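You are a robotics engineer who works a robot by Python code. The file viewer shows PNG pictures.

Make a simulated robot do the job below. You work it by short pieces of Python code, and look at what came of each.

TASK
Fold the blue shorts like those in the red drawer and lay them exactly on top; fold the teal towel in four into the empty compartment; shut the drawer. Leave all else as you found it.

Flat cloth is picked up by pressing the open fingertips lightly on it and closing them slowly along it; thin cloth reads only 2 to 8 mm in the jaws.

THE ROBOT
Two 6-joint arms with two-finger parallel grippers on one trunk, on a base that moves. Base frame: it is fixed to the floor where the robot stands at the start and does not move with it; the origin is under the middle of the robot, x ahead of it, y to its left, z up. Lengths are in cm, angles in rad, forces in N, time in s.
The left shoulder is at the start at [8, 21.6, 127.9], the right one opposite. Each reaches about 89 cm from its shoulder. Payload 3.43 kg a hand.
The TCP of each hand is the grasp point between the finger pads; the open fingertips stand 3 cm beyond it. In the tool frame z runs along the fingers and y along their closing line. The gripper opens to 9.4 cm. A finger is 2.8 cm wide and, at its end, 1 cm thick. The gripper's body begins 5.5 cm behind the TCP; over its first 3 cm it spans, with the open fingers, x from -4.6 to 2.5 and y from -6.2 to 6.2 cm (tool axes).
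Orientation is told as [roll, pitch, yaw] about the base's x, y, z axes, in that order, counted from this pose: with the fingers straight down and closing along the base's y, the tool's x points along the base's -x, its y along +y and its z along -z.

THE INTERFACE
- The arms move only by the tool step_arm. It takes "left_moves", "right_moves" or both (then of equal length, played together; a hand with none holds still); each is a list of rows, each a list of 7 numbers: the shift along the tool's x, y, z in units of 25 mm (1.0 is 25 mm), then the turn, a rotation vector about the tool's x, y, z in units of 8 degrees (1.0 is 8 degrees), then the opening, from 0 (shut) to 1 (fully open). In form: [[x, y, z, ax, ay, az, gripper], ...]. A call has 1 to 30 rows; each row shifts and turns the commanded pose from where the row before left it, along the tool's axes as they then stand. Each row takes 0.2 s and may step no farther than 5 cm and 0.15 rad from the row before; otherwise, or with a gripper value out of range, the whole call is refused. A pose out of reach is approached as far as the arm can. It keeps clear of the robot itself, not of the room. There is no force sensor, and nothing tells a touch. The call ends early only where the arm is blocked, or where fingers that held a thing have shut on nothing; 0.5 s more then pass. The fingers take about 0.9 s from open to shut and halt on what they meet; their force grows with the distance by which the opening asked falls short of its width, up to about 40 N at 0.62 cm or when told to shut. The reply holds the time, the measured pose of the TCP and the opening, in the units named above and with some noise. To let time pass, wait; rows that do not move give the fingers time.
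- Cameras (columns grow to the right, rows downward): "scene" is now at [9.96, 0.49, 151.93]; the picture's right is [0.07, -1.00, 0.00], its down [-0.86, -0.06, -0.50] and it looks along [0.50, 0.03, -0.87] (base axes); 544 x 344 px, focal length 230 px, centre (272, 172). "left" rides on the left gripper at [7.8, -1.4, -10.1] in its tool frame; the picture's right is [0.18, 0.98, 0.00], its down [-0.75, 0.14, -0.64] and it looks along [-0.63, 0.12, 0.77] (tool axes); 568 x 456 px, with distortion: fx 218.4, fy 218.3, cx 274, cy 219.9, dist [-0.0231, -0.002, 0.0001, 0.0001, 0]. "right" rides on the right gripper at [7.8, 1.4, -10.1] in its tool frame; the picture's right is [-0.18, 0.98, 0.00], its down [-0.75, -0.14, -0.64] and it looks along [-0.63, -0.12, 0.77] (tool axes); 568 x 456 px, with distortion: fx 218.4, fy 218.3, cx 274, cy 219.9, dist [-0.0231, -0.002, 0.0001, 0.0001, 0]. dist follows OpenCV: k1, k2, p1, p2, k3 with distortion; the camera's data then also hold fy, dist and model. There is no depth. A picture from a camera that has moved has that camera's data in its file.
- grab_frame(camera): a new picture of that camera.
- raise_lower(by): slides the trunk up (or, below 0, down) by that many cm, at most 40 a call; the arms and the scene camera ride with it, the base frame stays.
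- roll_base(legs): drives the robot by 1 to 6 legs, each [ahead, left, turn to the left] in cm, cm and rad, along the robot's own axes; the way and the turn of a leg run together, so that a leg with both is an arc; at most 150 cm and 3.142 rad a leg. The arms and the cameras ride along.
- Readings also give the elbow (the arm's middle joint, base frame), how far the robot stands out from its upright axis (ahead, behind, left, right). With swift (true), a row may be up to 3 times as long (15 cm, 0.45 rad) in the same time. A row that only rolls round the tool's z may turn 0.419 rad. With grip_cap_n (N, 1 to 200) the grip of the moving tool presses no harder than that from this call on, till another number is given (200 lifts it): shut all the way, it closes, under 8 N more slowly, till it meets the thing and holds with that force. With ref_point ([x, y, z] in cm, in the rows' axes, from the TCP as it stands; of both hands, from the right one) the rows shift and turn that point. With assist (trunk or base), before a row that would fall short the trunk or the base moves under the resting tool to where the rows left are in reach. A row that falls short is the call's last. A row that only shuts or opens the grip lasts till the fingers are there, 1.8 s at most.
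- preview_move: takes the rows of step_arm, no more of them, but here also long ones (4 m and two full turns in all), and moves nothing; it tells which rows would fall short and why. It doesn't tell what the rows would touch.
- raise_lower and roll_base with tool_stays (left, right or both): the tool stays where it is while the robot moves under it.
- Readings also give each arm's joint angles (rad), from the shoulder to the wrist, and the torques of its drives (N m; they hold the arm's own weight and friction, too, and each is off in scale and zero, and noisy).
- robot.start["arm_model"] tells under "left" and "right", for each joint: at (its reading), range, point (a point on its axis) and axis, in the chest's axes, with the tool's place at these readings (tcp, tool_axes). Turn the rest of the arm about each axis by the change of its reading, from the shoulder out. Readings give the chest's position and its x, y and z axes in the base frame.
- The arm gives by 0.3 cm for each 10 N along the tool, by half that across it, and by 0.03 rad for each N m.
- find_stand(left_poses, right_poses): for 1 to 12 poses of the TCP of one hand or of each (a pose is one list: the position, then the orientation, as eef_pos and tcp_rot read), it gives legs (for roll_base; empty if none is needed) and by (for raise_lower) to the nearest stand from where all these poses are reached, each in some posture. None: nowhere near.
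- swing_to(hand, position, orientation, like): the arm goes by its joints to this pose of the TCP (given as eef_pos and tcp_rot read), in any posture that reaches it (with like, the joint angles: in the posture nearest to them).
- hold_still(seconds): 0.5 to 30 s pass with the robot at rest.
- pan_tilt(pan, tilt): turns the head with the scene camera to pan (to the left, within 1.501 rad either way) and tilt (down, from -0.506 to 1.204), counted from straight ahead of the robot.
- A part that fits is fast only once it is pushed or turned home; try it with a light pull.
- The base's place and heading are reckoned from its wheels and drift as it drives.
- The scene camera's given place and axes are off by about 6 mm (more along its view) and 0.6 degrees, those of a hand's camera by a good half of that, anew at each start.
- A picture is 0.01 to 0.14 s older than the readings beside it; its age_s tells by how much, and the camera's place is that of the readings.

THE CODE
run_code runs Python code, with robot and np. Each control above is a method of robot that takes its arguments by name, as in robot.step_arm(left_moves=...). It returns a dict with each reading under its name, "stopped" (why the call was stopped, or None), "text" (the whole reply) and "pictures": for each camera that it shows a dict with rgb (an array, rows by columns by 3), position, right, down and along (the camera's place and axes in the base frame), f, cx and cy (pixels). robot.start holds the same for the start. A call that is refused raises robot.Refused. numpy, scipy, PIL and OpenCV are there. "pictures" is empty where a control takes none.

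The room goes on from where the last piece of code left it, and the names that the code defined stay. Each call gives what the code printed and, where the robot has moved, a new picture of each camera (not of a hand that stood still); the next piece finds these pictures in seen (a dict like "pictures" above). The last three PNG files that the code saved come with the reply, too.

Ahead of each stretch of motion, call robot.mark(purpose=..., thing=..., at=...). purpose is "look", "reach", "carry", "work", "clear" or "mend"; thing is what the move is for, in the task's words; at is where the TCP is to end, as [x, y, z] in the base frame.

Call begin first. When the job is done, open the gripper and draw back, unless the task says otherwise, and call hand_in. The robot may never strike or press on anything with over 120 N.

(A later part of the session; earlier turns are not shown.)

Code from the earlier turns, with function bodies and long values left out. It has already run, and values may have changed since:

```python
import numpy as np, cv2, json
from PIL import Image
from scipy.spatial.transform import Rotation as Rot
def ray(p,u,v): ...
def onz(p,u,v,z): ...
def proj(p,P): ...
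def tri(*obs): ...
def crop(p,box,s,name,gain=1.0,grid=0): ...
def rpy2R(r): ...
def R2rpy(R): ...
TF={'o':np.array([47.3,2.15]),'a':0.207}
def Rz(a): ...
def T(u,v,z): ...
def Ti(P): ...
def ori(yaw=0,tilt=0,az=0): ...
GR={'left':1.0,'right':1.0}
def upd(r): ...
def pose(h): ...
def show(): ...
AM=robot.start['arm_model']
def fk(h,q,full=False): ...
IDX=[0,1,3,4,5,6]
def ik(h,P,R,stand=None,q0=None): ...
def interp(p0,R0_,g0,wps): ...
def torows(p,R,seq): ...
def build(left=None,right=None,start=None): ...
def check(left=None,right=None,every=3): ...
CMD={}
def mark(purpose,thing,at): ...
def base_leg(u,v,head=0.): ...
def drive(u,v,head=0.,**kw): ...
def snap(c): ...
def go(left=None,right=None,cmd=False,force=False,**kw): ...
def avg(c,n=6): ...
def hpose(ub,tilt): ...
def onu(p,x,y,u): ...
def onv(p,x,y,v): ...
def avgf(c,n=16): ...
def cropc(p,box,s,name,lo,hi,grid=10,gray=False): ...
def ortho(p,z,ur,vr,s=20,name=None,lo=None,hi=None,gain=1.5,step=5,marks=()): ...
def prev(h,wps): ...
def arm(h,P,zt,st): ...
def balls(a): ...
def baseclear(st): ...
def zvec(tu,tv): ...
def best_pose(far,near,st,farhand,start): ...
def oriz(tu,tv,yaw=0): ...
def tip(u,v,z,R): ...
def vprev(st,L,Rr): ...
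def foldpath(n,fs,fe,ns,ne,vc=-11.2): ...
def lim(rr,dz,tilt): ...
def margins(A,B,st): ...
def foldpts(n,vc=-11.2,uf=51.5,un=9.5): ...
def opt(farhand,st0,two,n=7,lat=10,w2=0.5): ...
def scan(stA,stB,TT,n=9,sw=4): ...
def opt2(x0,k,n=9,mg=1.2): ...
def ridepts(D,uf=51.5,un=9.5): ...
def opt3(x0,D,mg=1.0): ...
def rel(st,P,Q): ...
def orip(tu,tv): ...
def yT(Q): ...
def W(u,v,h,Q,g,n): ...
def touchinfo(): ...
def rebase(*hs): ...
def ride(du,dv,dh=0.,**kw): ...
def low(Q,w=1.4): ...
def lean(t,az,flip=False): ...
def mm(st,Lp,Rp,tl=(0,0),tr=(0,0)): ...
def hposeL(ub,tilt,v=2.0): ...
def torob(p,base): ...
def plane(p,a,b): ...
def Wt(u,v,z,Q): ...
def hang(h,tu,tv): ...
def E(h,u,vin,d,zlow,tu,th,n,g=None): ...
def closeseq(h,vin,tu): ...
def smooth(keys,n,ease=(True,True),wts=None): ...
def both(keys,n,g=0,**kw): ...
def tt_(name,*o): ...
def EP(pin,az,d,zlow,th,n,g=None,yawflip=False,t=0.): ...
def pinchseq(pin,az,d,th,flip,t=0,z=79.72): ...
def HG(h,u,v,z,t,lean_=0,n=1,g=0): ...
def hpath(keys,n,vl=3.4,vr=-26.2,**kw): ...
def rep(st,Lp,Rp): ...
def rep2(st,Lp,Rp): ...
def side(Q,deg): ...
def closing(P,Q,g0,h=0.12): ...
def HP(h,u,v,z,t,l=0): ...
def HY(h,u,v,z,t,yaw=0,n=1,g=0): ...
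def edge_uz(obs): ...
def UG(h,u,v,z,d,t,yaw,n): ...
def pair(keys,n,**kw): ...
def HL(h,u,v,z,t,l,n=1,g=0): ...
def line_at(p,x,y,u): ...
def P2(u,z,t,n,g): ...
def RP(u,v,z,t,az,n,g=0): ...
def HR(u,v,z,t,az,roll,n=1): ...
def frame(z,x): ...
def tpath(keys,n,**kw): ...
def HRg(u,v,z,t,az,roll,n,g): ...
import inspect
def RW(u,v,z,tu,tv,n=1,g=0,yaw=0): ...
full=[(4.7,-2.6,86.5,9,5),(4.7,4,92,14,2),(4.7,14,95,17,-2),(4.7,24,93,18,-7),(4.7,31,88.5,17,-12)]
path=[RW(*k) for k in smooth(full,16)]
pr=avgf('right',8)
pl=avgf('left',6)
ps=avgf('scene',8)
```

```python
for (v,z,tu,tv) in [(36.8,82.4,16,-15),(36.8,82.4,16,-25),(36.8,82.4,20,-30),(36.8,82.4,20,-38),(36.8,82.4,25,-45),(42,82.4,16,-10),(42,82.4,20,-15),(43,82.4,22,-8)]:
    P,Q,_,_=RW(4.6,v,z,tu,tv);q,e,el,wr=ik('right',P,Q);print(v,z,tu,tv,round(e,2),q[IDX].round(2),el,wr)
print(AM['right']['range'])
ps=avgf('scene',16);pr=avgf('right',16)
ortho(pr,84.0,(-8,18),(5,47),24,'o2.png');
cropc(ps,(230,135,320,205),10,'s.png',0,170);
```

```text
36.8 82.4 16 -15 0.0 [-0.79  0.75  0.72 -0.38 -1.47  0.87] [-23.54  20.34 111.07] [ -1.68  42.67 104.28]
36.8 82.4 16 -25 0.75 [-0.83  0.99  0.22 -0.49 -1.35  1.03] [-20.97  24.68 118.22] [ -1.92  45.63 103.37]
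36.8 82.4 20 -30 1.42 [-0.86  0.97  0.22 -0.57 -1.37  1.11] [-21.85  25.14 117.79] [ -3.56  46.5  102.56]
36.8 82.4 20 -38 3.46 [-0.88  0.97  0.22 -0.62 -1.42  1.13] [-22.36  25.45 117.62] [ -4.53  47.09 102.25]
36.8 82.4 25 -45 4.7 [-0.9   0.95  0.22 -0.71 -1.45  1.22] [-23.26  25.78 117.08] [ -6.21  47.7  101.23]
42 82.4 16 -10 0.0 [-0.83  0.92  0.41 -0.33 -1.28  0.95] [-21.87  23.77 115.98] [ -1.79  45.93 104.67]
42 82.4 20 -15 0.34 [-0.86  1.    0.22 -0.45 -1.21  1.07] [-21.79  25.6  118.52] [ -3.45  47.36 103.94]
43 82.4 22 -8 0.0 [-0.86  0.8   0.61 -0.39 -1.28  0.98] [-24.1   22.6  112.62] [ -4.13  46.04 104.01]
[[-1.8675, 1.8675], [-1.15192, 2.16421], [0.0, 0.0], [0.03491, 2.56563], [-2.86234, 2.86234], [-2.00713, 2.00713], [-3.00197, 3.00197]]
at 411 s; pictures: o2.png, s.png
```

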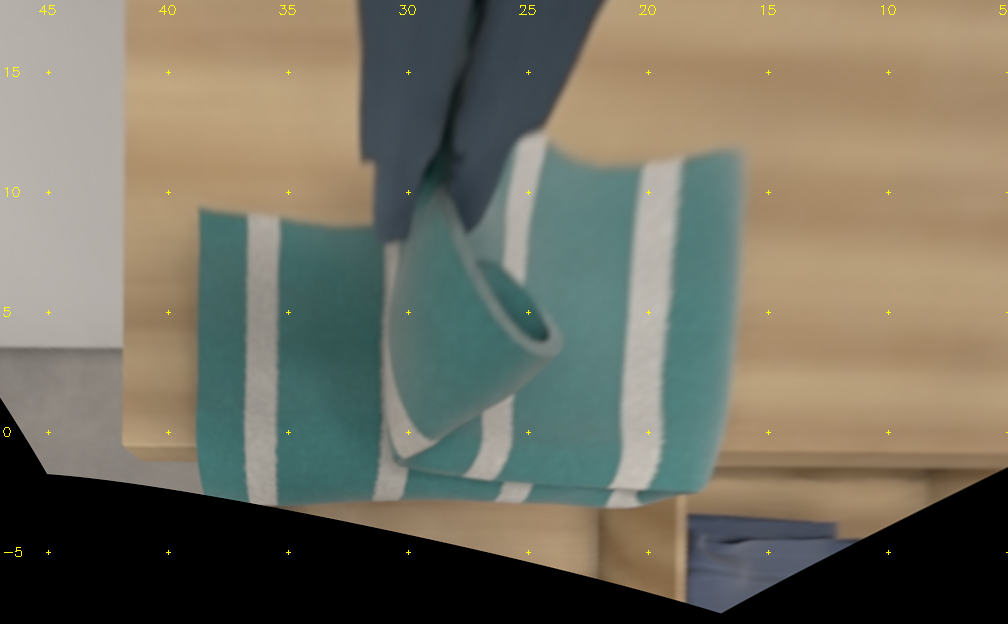

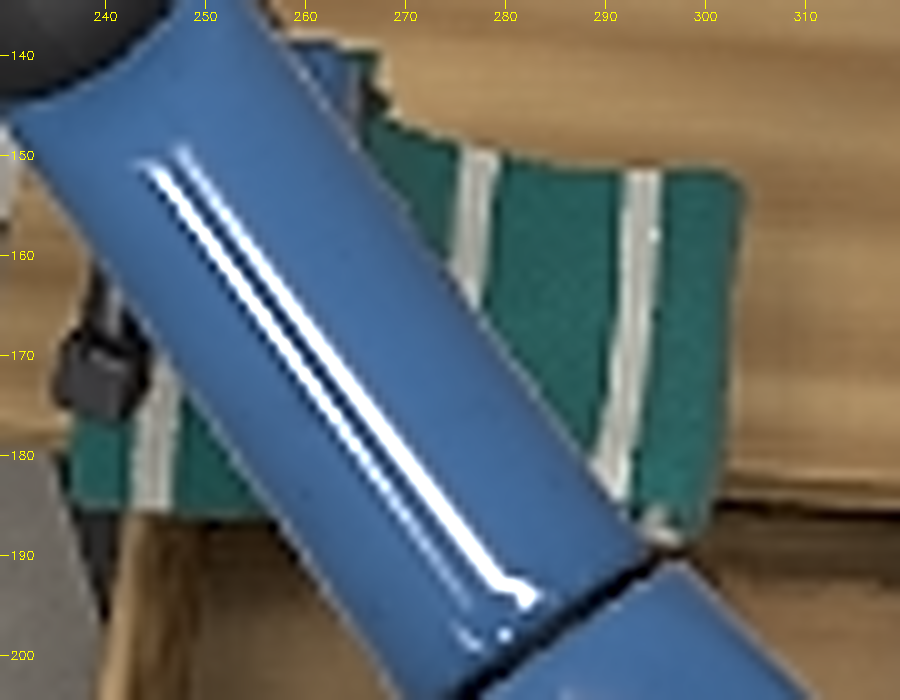

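```python
for vc in (22.3,28.3):
    st=(-50.8,vc,135.1);print('STAND',st)
    for (v,z,tu,tv) in [(36.5,82.6,14,-30),(36.5,82.6,14,-40),(41.5,82.8,14,-25)]:
        P,Q,_,_=RW(4.5,v,z,tu,tv);q,e,el,wr=ik('right',P,Q,stand=st);print('  ',v,z,tu,tv,round(e,2),q[IDX].round(2),el,wr)
    for nm,Lp,Rp in [('pre',UG('left',-5,35,78.3,5.5,71,0,1),UG('right',-5,20.5,78.3,5.5,71,0,1)),
                     ('grasp',UG('left',-0.8,35,80.5,1.5,71,0,1),UG('right',-0.8,20.5,80.5,1.5,71,0,1)),
                     ('lift',HY('left',2,35,96,35),HY('right',2,20.5,96,35)),
                     ('over',HY('left',-5,24,92,25),HY('right',-5,9.5,92,25)),
                     ('touch',HY('left',-5,24,74,20),HY('right',-5,9.5,74,20)),
                     ('lay',HY('left',-16,24,64,20),HY('right',-16,9.5,64,20))]:
        print(nm,end=' ');rep2(st,Lp[:2],Rp[:2])
        for h,p_ in(('left',Lp),('right',Rp)):
            q,e,el,wr=ik(h,p_[0],p_[1],stand=st);print('      ',h,round(e,2),q[IDX].round(2),el,wr)
```

```text
STAND (-50.8, 22.3, 135.1)
   36.5 82.6 14 -30 2.09 [-0.84  0.99  0.22 -0.5  -1.4   1.02] [-21.18  24.75 118.32] [ -2.18  45.83 103.58]
   36.5 82.6 14 -40 4.58 [-0.86  0.98  0.22 -0.58 -1.47  1.05] [-21.93  25.21 118.04] [ -3.59  46.7  103.06]
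   41.5 82.8 14 -25 3.21 [-0.87  1.01  0.22 -0.45 -1.33  1.03] [-21.74  25.75 119.09] [ -3.23  47.71 105.03]
pre {'Rin': 3.4, 'arms': 1.5} every row is in reach
       left 0.0 [-0.49 -0.41  1.72 -1.36 -0.48 -0.07] [-52.48  49.05 100.39] [-26.32  35.    88.55]
       right 0.0 [-0.88 -0.23  1.58 -1.32 -0.85 -0.  ] [-45.69  -2.71  98.96] [-26.33  20.5   88.55]
grasp {'arms': 1.5} every row is in reach
       left 0.0 [-0.42 -0.33  1.67 -1.26 -0.41 -0.19] [-50.3   47.17  99.63] [-22.78  35.    88.86]
       right 0.0 [-0.78 -0.16  1.54 -1.3  -0.76 -0.06] [-44.42  -0.85  98.76] [-22.78  20.5   88.85]
lift {'arms': 1.5} every row is in reach
       left 0.0 [-0.28  0.04  2.18 -0.16 -1.63 -1.35] [-37.99  42.5   99.04] [-11.48  35.   115.25]
       right 0.0 [-0.56  0.15  2.04 -0.31 -1.65 -1.12] [-35.17   5.56  99.83] [-11.48  20.5  115.25]
over {'arms': 1.5} every row is in reach
       left 0.0 [-0.62  0.05  2.09 -0.25 -1.78 -1.05] [-38.27  40.62  99.12] [-14.93  24.   113.3 ]
       right 0.0 [-0.3  -0.08  2.24 -0.13 -1.74 -1.32] [-42.07   0.97  98.69] [-14.94   9.5  113.3 ]
touch {'arms': 1.5} every row is in reach
       left 0.0 [-0.59  0.01  1.59 -0.2  -1.31 -0.96] [-39.53  41.67  98.91] [-13.04  24.    96.08]
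       right 0.0 [-0.29 -0.12  1.73 -0.1  -1.27 -1.27] [-43.61   0.5   98.7 ] [-13.04   9.5   96.08]
lay {'arms': 1.5} every row is in reach
       left 0.0 [-0.81 -0.16  1.44 -0.29 -1.05 -0.64] [-44.2   45.33  98.75] [-24.04  24.    86.08]
       right 0.0 [-0.44 -0.33  1.58 -0.18 -0.94 -1.05] [-50.28  -2.75  99.63] [-24.04   9.5   86.08]
STAND (-50.8, 28.3, 135.1)
   36.5 82.6 14 -30 0.0 [-0.77  0.81  0.54 -0.52 -1.57  0.89] [-22.11  26.91 112.95] [ -0.46  47.99 102.49]
   36.5 82.6 14 -40 1.83 [-0.8   0.95  0.22 -0.61 -1.51  1.02] [-20.8   29.56 117.19] [ -1.47  49.59 101.45]
   41.5 82.8 14 -25 0.35 [-0.81  0.99  0.22 -0.47 -1.38  0.99] [-20.54  30.22 118.41] [ -0.98  50.83 103.74]
pre {'arms': 1.5} every row is in reach
       left 0.0 [-0.73 -0.32  1.65 -1.33 -0.71 -0.02] [-48.62  55.09  99.54] [-26.32  35.    88.55]
       right 0.0 [-0.7  -0.34  1.67 -1.34 -0.67 -0.03] [-49.33   1.29  99.69] [-26.33  20.5   88.55]
grasp {'arms': 1.5} every row is in reach
       left 0.0 [-0.64 -0.25  1.61 -1.29 -0.63 -0.1 ] [-47.1   53.04  99.09] [-22.78  35.    88.86]
       right 0.0 [-0.6  -0.27  1.62 -1.29 -0.59 -0.11] [-47.72   3.36  99.17] [-22.78  20.5   88.85]
lift {'arms': 1.5} every row is in reach
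       left 0.0 [-0.44  0.09  2.12 -0.25 -1.64 -1.22] [-36.54  46.88  99.36] [-11.48  35.   115.25]
       right 0.0 [-0.41  0.08  2.13 -0.23 -1.64 -1.24] [-36.84   9.36  99.28] [-11.48  20.5  115.25]
over {'arms': 1.5} every row is in reach
       left 0.0 [-0.75  0.15  1.97 -0.3  -1.78 -0.94] [-36.19  43.71  99.83] [-14.93  24.   113.3 ]
       right 0.0 [-0.1  -0.11  2.27 -0.04 -1.73 -1.49] [-43.24   6.69  98.69] [-14.94   9.5  113.3 ]
touch {'arms': 1.5} every row is in reach
       left 0.0 [-0.72  0.11  1.47 -0.23 -1.32 -0.83] [-37.04  44.84  99.51] [-13.04  24.    96.08]
       right 0.0 [-0.09 -0.16  1.76 -0.03 -1.26 -1.47] [-44.77   6.55  98.74] [-13.04   9.5   96.08]
lay {'Lin': 0.7, 'arms': 1.5} every row is in reach
       left 0.0 [-0.94 -0.03  1.31 -0.32 -1.09 -0.51] [-41.27  47.73  98.79] [-24.04  24.    86.08]
       right 0.0 [-0.15 -0.37  1.61 -0.06 -0.89 -1.39] [-52.51   5.3  100.03] [-24.04   9.5   86.08]
at 411 s; pictures: scene
```

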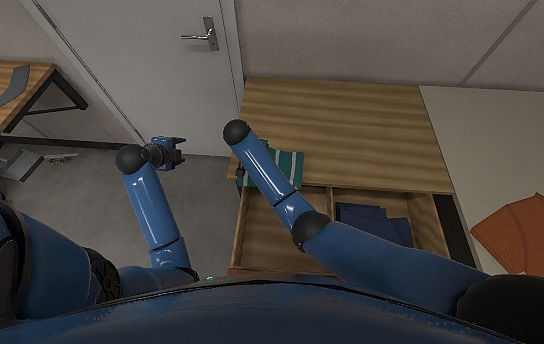

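```python
keys=[(4.7,31,88.5,17,-12),(4.5,34,85.3,17,-17),(4.35,35.6,82.5,17,-21)]
path=[RW(*k) for k in smooth(keys,7)]
go(right=path,cmd=True)
pr=avgf('right',8);pl=avgf('left',8)
Image.fromarray(cv2.resize(pr['rgb'],None,fx=2,fy=2,interpolation=cv2.INTER_CUBIC)).save('r.png')
ps=avgf('scene',8);ortho(ps,81.5,(-15,25),(0,50),20,'o.png');
cropc(pl,(170,160,330,290),6,'l.png',0,200)
```

```text
t 413.1 stopped None base [-7.84, 12.25, 0.208] baseT [-50.8   22.27 135.11] out [57.0, 40.0, 46.0, 35.0]
  left T [ 0.07 57.33 97.29] z [ 0.66 -0.06 -0.75] y [ 0.74 -0.06  0.67] w 5.66 elb [-39.35  45.66  98.9 ] q [0.459, 0.007, 0.0, 2.121, 0.361, -1.485, -2.033] tq [0.43, 8.59, -0.43, 7.18, 0.25, 0.86, 0.0]
  right T [ 3.33 36.56 85.23] z [ 0.27 -0.34 -0.9 ] y [ 0.1   0.94 -0.33] w 0.73 elb [-23.56  21.09 111.7 ] q [-0.808, 0.771, 0.0, 0.66, -0.45, -1.508, 0.909] tq [-0.09, 21.43, 0.25, 6.21, -0.29, -0.01, -0.02]
at 413 s; pictures: scene, right, r.png, o.png, l.png
```

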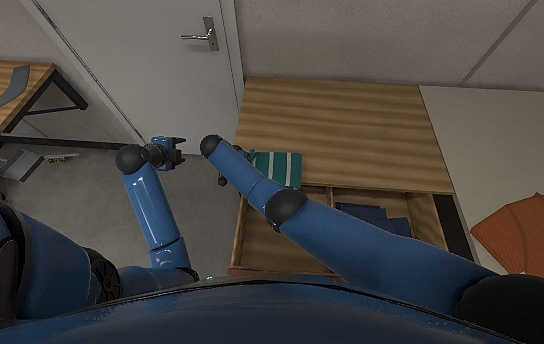

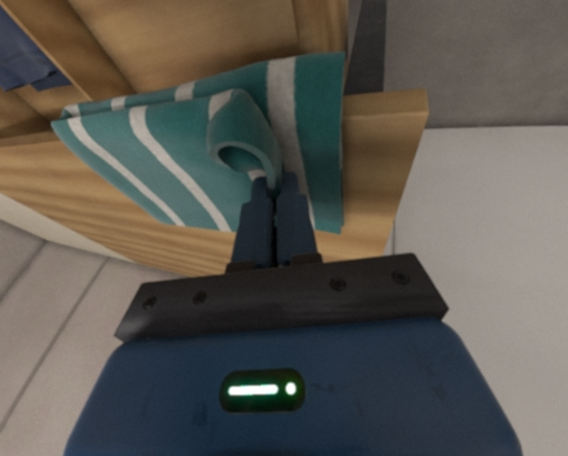

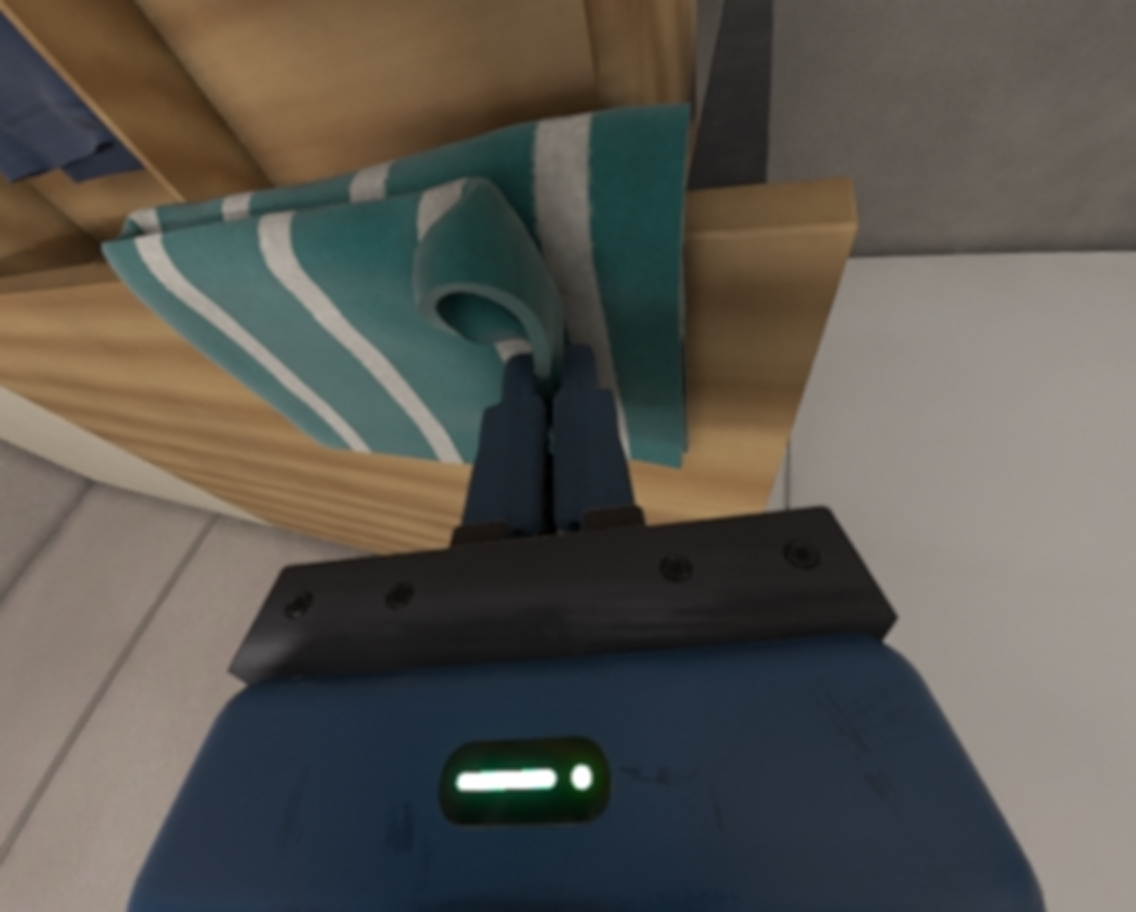

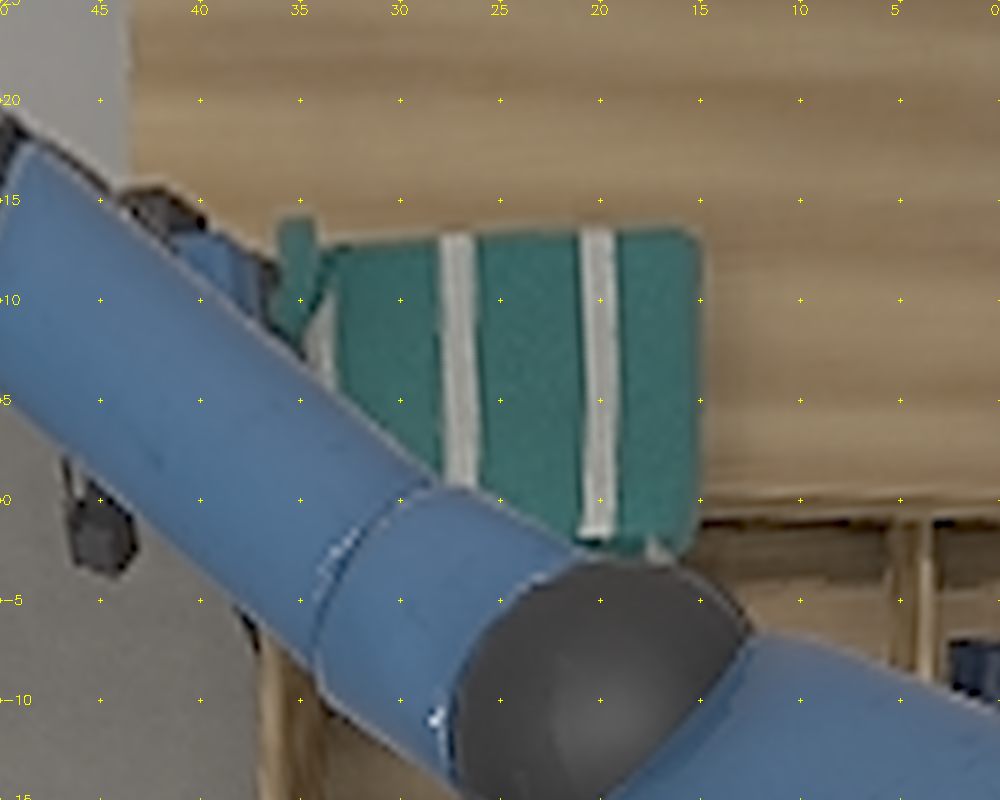

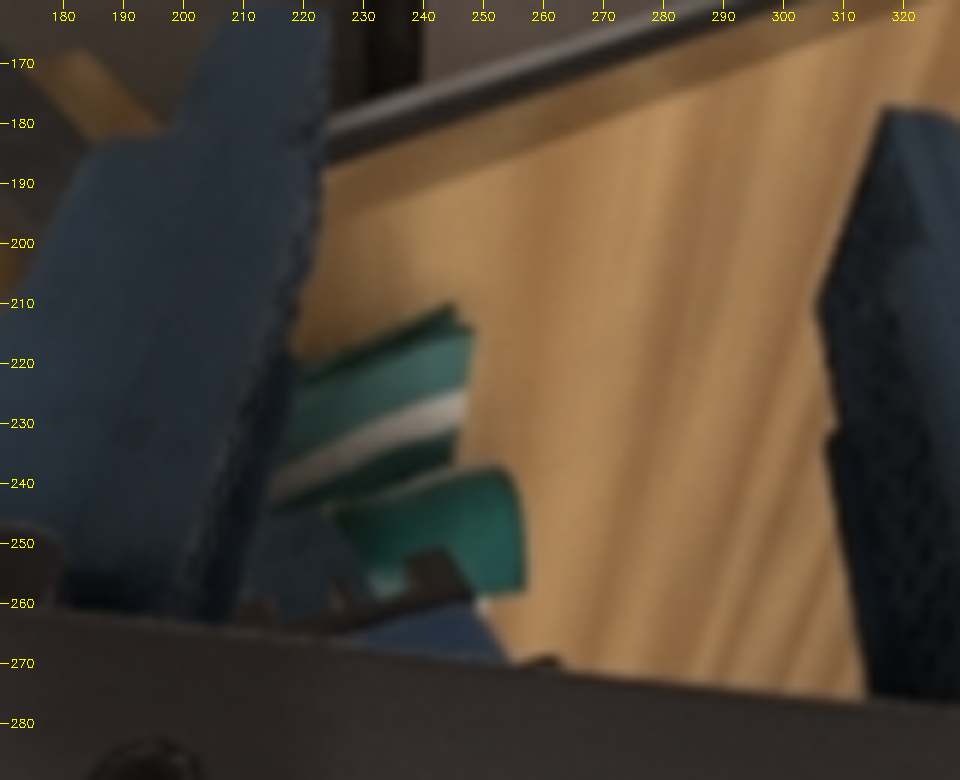

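```python
path=[RW(4.25,36.1,82.5,17,-20.5,1,0),RW(4.2,36.5,82.55,17,-20,1,0),
      RW(4.2,36.9,82.7,17,-18.5,1,1.9/9.4),RW(4.2,37.5,82.8,17,-16.5,1,3.2/9.4),RW(4.1,38.3,82.85,17,-14.5,1,4.3/9.4),RW(4.0,39.3,82.85,17,-12,1,4.6/9.4),
      RW(3.9,40.4,82.85,17,-10,1,4.6/9.4),RW(3.9,41.5,82.9,17.5,-8,1,4.6/9.4),RW(3.9,42.3,83.6,18,-7,1,4.6/9.4),RW(3.9,42.6,85.5,19,-6,1,4.6/9.4),RW(3.5,42.6,88,20,-5,1,4.6/9.4)]
check(right=path,every=2)
print(Ti(pose('left')[0]))
```

```text
right rows 11 max step 2.53 max turn 0.042
   1 [ 3.37 37.49 85.26] err 0.00 q [-0.82  0.8   0.61 -0.44 -1.48  0.93] elb [-23.22  21.71 112.57] wr [ -2.29  44.23 103.78]
   3 [ 3.36 38.32 85.56] err 0.00 q [-0.81  0.77  0.69 -0.4  -1.47  0.9 ] elb [-23.66  21.15 111.69] wr [ -2.42  43.91 104.42]
   5 [ 3.14 39.9  85.66] err 0.00 q [-0.82  0.76  0.73 -0.36 -1.44  0.89] elb [-24.    20.98 111.28] wr [ -2.74  43.98 104.87]
   7 [ 3.01 41.9  85.74] err 0.00 q [-0.83  0.76  0.72 -0.32 -1.39  0.9 ] elb [-24.09  21.37 111.54] wr [ -3.11  44.62 105.12]
   9 [ 2.93 42.9  88.32] err 0.00 q [-0.84  0.74  0.85 -0.32 -1.45  0.88] elb [-24.77  21.07 110.77] wr [ -3.72  44.93 107.61]
   10 [ 2.48 42.85 90.81] err 0.00 q [-0.85  0.7   1.   -0.32 -1.53  0.85] elb [-25.53  20.43 109.72] wr [ -4.52  44.53 110.01]
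every row is in reach
[ 0.07 57.33 97.29]
at 413 s; pictures: scene
```

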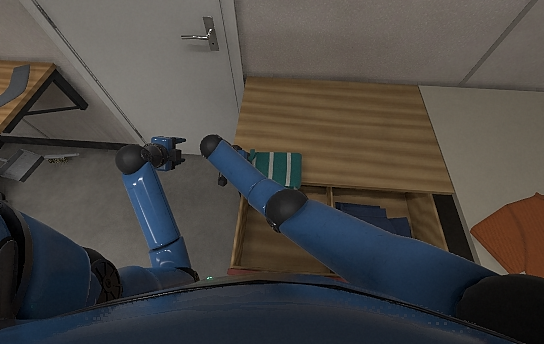

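```python
gw=4.6/9.4
path=[RW(4.25,36.1,82.5,17,-20.5,1,0),RW(4.2,36.4,82.55,17,-20,1,1.9/9.4),RW(4.2,36.55,82.6,17,-19.5,1,3.2/9.4),
      RW(4.2,36.9,82.7,17,-18.5,1,4.3/9.4),RW(4.2,37.5,82.8,17,-16.5,1,gw),RW(4.1,38.3,82.85,17,-14.5,1,gw),RW(4.0,39.3,82.85,17,-12,1,gw),
      RW(3.9,40.4,82.85,17,-10,1,gw),RW(3.9,41.5,82.9,17.5,-8,1,gw),RW(3.9,42.2,83.6,18,-7,1,gw),RW(3.8,42.2,85.5,19,-6,1,gw),RW(3.2,41.2,88,21,-4,1,gw)]
mark('clear','teal towel',path[-1][0])
go(right=path,cmd=True)
pr=avgf('right',8);pl=avgf('left',8)
Image.fromarray(cv2.resize(pr['rgb'],None,fx=2,fy=2,interpolation=cv2.INTER_CUBIC)).save('r.png')
ortho(pr,81.5,(-8,18),(10,47),24,'o2.png');
cropc(pl,(170,160,330,290),6,'l.png',0,200)
```

```text
t 416.1 stopped None base [-7.84, 12.25, 0.208] baseT [-50.79  22.32 135.11] out [56.0, 40.0, 46.0, 35.0]
  left T [ 0.08 57.36 97.27] z [ 0.66 -0.06 -0.75] y [ 0.74 -0.06  0.67] w 5.66 elb [-39.35  45.66  98.9 ] q [0.459, 0.007, 0.0, 2.121, 0.363, -1.485, -2.033] tq [0.58, 8.22, -0.16, 7.08, 0.23, 0.89, 0.06]
  right T [ 1.94 41.31 90.78] z [ 0.36 -0.07 -0.93] y [ 0.02  1.   -0.06] w 4.62 elb [-26.58  18.87 107.9 ] q [-0.838, 0.625, 0.0, 1.127, -0.316, -1.553, 0.829] tq [0.07, 20.56, 0.26, 7.32, -0.24, 0.36, -0.05]
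at 416 s; pictures: scene, right, r.png, o2.png, l.png
```

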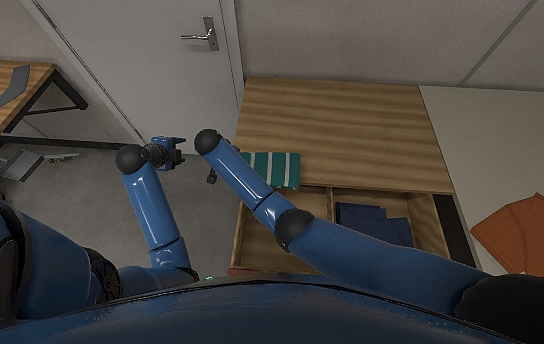

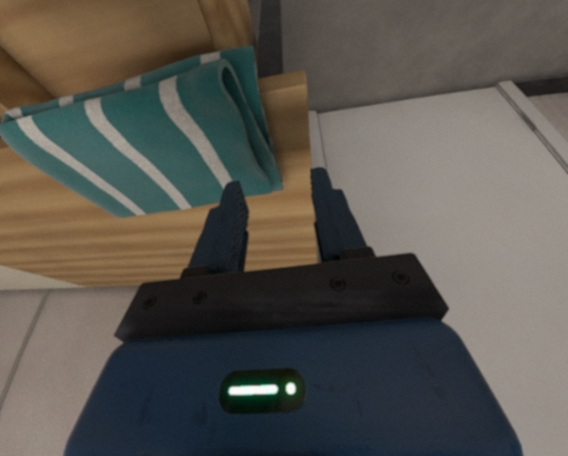

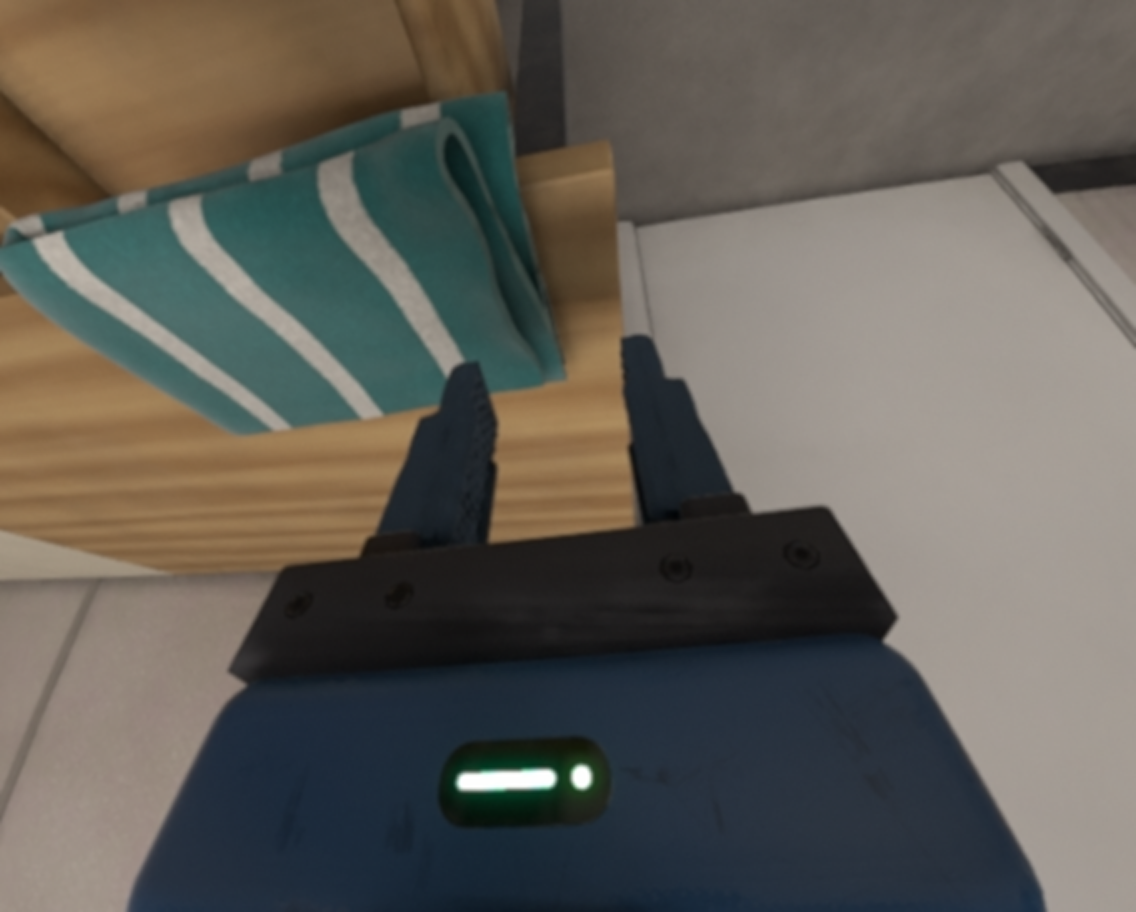

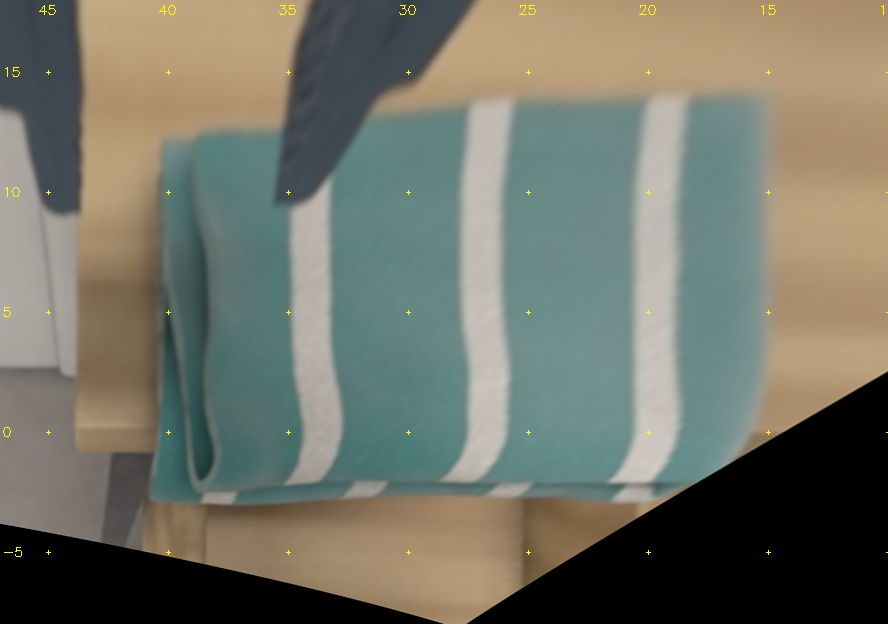

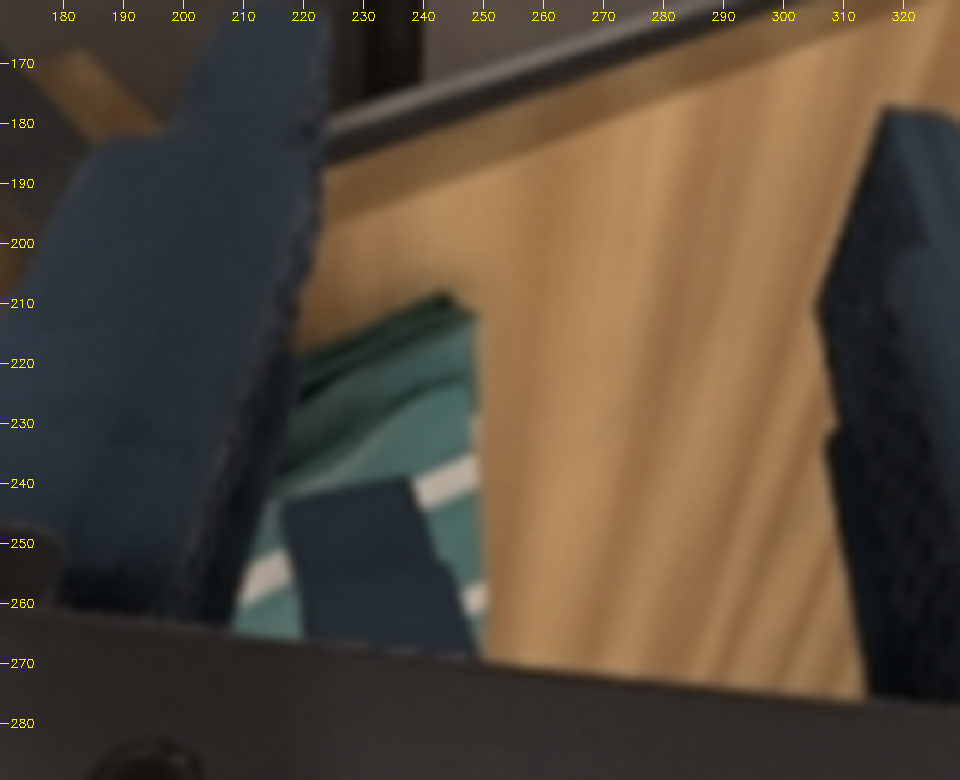

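```python
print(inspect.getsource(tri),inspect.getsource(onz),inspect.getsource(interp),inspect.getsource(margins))
pr=avgf('right',16);ps=avgf('scene',16);PR1=pr
cropc(pr,(0,30,320,230),3.5,'r.png',0,170,20)
ortho(ps,81.5,(-10,20),(5,45),25,'o.png');
```

```text
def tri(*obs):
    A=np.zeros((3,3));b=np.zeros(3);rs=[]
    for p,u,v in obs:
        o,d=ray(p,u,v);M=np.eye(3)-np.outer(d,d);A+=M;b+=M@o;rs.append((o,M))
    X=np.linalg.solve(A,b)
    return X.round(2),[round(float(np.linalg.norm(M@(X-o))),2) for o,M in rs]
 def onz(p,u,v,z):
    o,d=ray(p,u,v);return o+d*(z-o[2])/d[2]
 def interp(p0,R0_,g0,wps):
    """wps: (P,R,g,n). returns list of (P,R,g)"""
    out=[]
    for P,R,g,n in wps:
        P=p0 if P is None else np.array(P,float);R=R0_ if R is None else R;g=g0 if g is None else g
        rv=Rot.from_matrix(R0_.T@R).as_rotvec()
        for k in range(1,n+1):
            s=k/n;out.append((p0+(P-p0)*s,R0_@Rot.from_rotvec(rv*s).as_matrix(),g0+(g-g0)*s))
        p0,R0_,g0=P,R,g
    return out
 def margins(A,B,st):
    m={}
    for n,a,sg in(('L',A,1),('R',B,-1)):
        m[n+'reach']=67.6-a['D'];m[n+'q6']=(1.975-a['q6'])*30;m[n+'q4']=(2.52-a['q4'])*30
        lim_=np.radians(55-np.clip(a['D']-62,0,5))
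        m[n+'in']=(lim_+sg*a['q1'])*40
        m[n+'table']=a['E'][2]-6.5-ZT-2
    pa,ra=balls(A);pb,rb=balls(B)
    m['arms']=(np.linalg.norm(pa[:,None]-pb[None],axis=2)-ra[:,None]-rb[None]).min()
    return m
at 416 s; pictures: r.png, o.png
```

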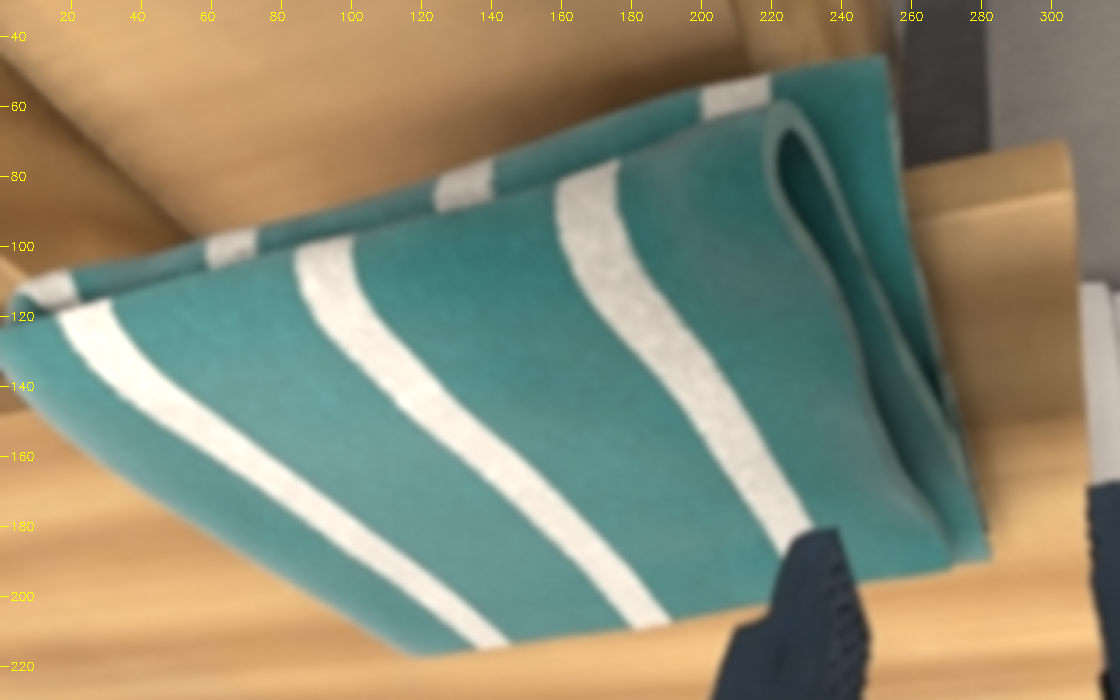

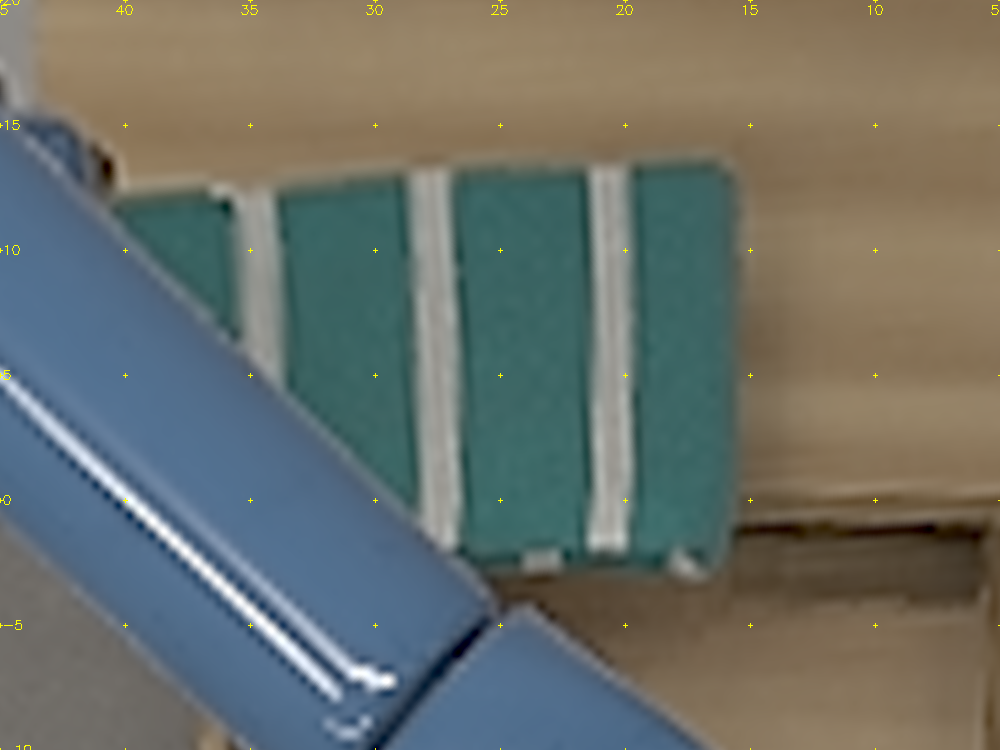

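```python
from scipy.spatial.transform import Slerp
def flow(h,keys,end,n,delay=0,g1=None,tail=0):
    """tips through keys (table frame) to end waypoint; slerp of orientation"""
    p,R=CMD[h];t0=Ti(p+3*R[:,2]);t1=Ti(end[0]+3*end[1][:,2])
    pts=[t0]+[np.array(k,float) for k in keys]+[t1]
    d=np.r_[0,np.cumsum(np.linalg.norm(np.diff(pts,axis=0),axis=1))];d/=d[-1]
    S=smooth([(*q,s) for q,s in zip(pts,d)],n-delay)
    sl=Slerp([0,1],Rot.from_matrix([R,end[1]]));g0=GR[h];out=[(p,R,g0,1)]*delay
    for u,v,z,s in S:
        Q=sl(np.clip(s,0,1)).as_matrix();out.append((tip(u,v,z,Q),Q,g0+(end[2]-g0)*min(1,s*1.3),1))
    return out
VL,VR=35.3,21.0
eL=UG('left',-5.3,VL,78.7,7.0,71,0,1);eR=UG('right',-5.3,VR,78.7,7.0,71,0,1)
Rp=flow('right',[(0,35,89.3),(-4.5,25.5,87)],eR,18);Lp=flow('left',[(-4.5,44,87.5)],eL,19,delay=3)
check(left=Lp,right=Rp,every=3)
st=(-50.8,22.3,135.1)
for i in range(2,19,3):
    print(i,Ti(Lp[i][0]),Ti(Rp[min(i,17)][0]),end=' ');rep2(st,Lp[i][:2],Rp[min(i,17)][:2])
```

```text
left rows 19 max step 2.26 max turn 0.039
   2 [ 0.   57.17 97.23] err 0.00 q [ 0.45  0.    2.13  0.36 -1.48 -2.03] elb [-39.62  45.57  98.88] wr [-13.66  58.37 112.46]
   5 [-2.07 54.79 95.81] err 0.00 q [ 0.42 -0.13  2.18  0.36 -1.34 -2.03] elb [-43.76  43.55  98.71] wr [-16.61  55.89 110.21]
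   8 [-5.39 49.91 92.78] err 0.00 q [ 0.3  -0.35  2.21  0.34 -1.01 -1.99] elb [-51.51  41.18  99.82] wr [-21.53  50.77 105.39]
   11 [-7.03 44.89 89.54] err 0.00 q [ 0.08 -0.48  2.13  0.17 -0.64 -1.78] elb [-56.38  42.78 101.28] wr [-24.54  45.48 100.18]
   14 [-7.18 39.73 86.08] err 0.00 q [-0.23 -0.49  1.96 -0.52 -0.39 -1.  ] elb [-56.28  46.96 101.36] wr [-25.82  40.01  94.6 ]
   17 [-7.04 35.75 83.3 ] err 0.00 q [-0.46 -0.43  1.78 -1.24 -0.45 -0.21] elb [-53.47  49.07 100.63] wr [-26.35  35.78  90.16]
   18 [-7.   35.3  82.99] err 0.00 q [-0.49 -0.42  1.76 -1.29 -0.47 -0.14] elb [-53.05  49.17 100.52] wr [-26.38  35.3   89.66]
right rows 19 max step 1.89 max turn 0.115
   2 [ 0.79 39.43 91.41] err 0.00 q [-0.86  0.55  1.25 -0.42 -1.6   0.69] elb [-28.44  17.66 106.15] wr [ -7.95  41.94 109.78]
   5 [-1.84 35.35 91.69] err 0.00 q [-0.92  0.38  1.47 -0.61 -1.61  0.42] elb [-32.56  14.22 102.81] wr [-13.55  39.4  108.01]
   8 [-4.88 30.89 90.66] err 0.00 q [-0.97  0.17  1.65 -0.79 -1.52  0.19] elb [-37.17   8.98 100.06] wr [-19.48  35.27 104.36]
   11 [-6.97 26.5  88.8 ] err 0.00 q [-1.   -0.03  1.74 -0.95 -1.34  0.02] elb [-41.26   3.02  98.8 ] wr [-24.05  29.96  99.59]
   14 [-7.17 22.72 85.42] err 0.00 q [-0.94 -0.18  1.7  -1.14 -1.05 -0.06] elb [-44.34  -1.52  98.81] wr [-26.01  24.11  93.38]
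   17 [-7.   21.   82.99] err 0.00 q [-0.89 -0.23  1.62 -1.29 -0.87 -0.04] elb [-45.58  -2.8   98.99] wr [-26.38  21.    89.65]
   18 [-7.   21.   82.99] err 0.00 q [-0.89 -0.23  1.62 -1.29 -0.87 -0.04] elb [-45.58  -2.8   98.99] wr [-26.38  21.    89.65]
every row is in reach
2 [ 0.   57.17 97.23] [ 0.79 39.43 91.41] {'Rin': 3.7} every row is in reach
5 [-2.07 54.79 95.81] [-1.84 35.35 91.69] {'Rin': 1.5} every row is in reach
8 [-5.39 49.91 92.78] [-4.88 30.89 90.66] {'Rin': -0.7} every row is in reach
11 [-7.03 44.89 89.54] [-6.97 26.5  88.8 ] {'Rin': -1.6, 'arms': 4.0} every row is in reach
14 [-7.18 39.73 86.08] [-7.17 22.72 85.42] {'Rin': 0.5, 'arms': 3.5} every row is in reach
17 [-7.04 35.75 83.3 ] [-7.   21.   82.99] {'Rin': 2.8, 'arms': 1.8} every row is in reach
at 416 s; pictures: scene
```

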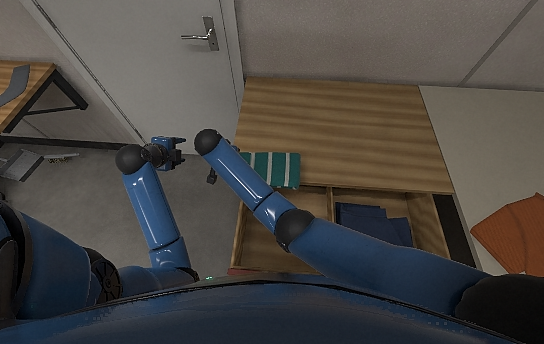

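```python
Rp=flow('right',[(2.6,31,90),(-1.2,23.2,88.5)],eR,19);Lp=flow('left',[(0.8,46,90.5),(-3.0,37.8,86.5)],eL,19,delay=3)
worst={}
for i in range(19):
    s4=(*st,0.);A=arm('left',Ti(Lp[i][0]),(Rz(-TF['a'])@Lp[i][1])[:,2],s4);B=arm('right',Ti(Rp[i][0]),(Rz(-TF['a'])@Rp[i][1])[:,2],s4)
    for k,x in margins(A,B,s4).items(): worst[k]=min(worst.get(k,99),round(float(x),1))
print(worst)
for h,P_ in(('L',Lp),('R',Rp)):
    for i in range(8,19,2):
        P,Q,g,_=P_[i];tp=P+3*Q[:,2];print(h,i,[Ti(tp+s*(g*4.7+0.8)*Q[:,1]).round(1).tolist() for s in(-1,1)])
check(left=Lp,right=Rp,every=4)
```

```text
{'Lreach': 18.5, 'Lq6': 14.9, 'Lq4': 11.0, 'Lin': 19.2, 'Ltable': 9.9, 'Rreach': 6.1, 'Rq6': 11.4, 'Rq4': 22.1, 'Rin': 2.8, 'Rtable': 9.9, 'arms': 1.3}
L 8 [[-1.2, 48.4, 88.4], [3.6, 48.1, 94.6]]
L 10 [[-1.8, 44.7, 86.5], [2.6, 44.5, 93.3]]
L 12 [[-3.4, 40.9, 84.7], [0.7, 40.7, 92.1]]
L 14 [[-4.8, 37.8, 82.6], [-1.2, 37.7, 90.4]]
L 16 [[-5.4, 35.9, 79.5], [-2.4, 35.9, 87.6]]
L 18 [[-5.6, 35.3, 77.9], [-2.8, 35.3, 86.1]]
R 8 [[3.5, 26.2, 92.2], [0.7, 31.7, 87.6]]
R 10 [[2.1, 23.3, 92.2], [-1.1, 27.9, 86.5]]
R 12 [[0.6, 21.5, 91.9], [-2.9, 24.9, 85.1]]
R 14 [[-0.8, 20.9, 90.3], [-4.2, 22.8, 82.7]]
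R 16 [[-2.2, 20.8, 87.5], [-5.2, 21.4, 79.5]]
R 18 [[-2.8, 21.0, 86.1], [-5.6, 21.0, 77.9]]
left rows 19 max step 2.29 max turn 0.039
   3 [-0.02 56.67 97.02] err 0.00 q [ 0.44 -0.01  2.13  0.35 -1.45 -2.02] elb [-40.07  45.3   98.83] wr [-13.84  57.85 112.12]
   7 [-0.8  50.28 94.23] err 0.00 q [ 0.26 -0.19  2.15  0.28 -1.13 -1.91] elb [-46.11  43.05  98.84] wr [-16.43  51.22 107.46]
   11 [-2.96 42.76 90.73] err 0.00 q [-0.03 -0.36  2.1   0.01 -0.71 -1.59] elb [-52.39  44.16  99.94] wr [-20.46  43.35 101.37]
   15 [-6.32 36.66 86.11] err 0.00 q [-0.39 -0.44  1.91 -0.86 -0.46 -0.62] elb [-54.25  48.45 100.79] wr [-25.27  36.83  93.9 ]
   18 [-7.   35.3  82.99] err 0.00 q [-0.49 -0.42  1.76 -1.29 -0.47 -0.14] elb [-53.05  49.17 100.52] wr [-26.38  35.3   89.66]
right rows 19 max step 1.99 max turn 0.108
   3 [ 1.69 37.44 91.9 ] err 0.00 q [-0.84  0.52  1.31 -0.47 -1.6   0.58] elb [-28.76  16.68 105.44] wr [ -7.87  40.49 109.77]
   7 [ 0.6  31.24 92.19] err 0.00 q [-0.85  0.31  1.55 -0.68 -1.53  0.21] elb [-33.25  11.75 101.69] wr [-12.69  35.62 107.17]
   11 [-2.83 24.75 90.64] err 0.00 q [-0.87  0.02  1.77 -0.87 -1.31 -0.06] elb [-39.88   4.14  98.96] wr [-19.42  28.51 102.08]
   15 [-5.96 21.55 86.01] err 0.00 q [-0.88 -0.19  1.72 -1.12 -1.   -0.11] elb [-44.7   -1.7   98.84] wr [-24.84  22.86  93.88]
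   18 [-7.   21.   82.99] err 0.00 q [-0.89 -0.23  1.62 -1.29 -0.87 -0.04] elb [-45.58  -2.8   98.99] wr [-26.38  21.    89.65]
every row is in reach
at 416 s; pictures: scene
```

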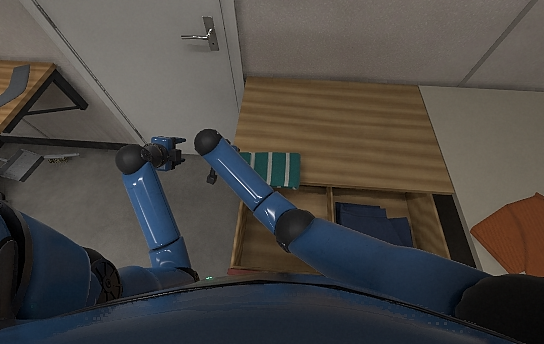

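```python
mark('reach','teal towel',UG('left',-0.8,VL,80.5,1.5,71,0,1)[0])
go(left=Lp,right=Rp,cmd=True)
pr=avgf('right',12);pl=avgf('left',12);ps=avgf('scene',8);PR2,PL2=pr,pl
cropc(pr,(130,60,430,300),3.5,'r.png',0,190,20);cropc(pl,(130,60,430,300),3.5,'l.png',0,190,20)
ortho(ps,81.5,(-15,20),(5,50),20,'o.png');
```

```text
t 420.4 stopped None base [-7.84, 12.25, 0.208] baseT [-50.8   22.3  135.11] out [48.0, 40.0, 38.0, 35.0]
  left T [-7.   35.43 83.1 ] z [ 0.94 -0.   -0.33] y [ 0.33 -0.    0.94] w 6.97 elb [-53.24  49.09 100.6 ] q [-0.473, -0.424, 0.0, 1.772, -1.262, -0.457, -0.18] tq [0.89, 1.99, -0.23, 7.28, -0.55, 0.4, 0.05]
  right T [-7.18 20.89 83.  ] z [ 0.94  0.   -0.33] y [-0.33 -0.   -0.94] w 6.83 elb [-45.8   -3.05  99.  ] q [-0.887, -0.237, 0.0, 1.63, -1.278, -0.871, -0.052] tq [0.15, 5.62, 0.15, 7.11, -0.97, 0.12, 0.06]
at 420 s; pictures: scene, right, left, r.png, l.png, o.png
```

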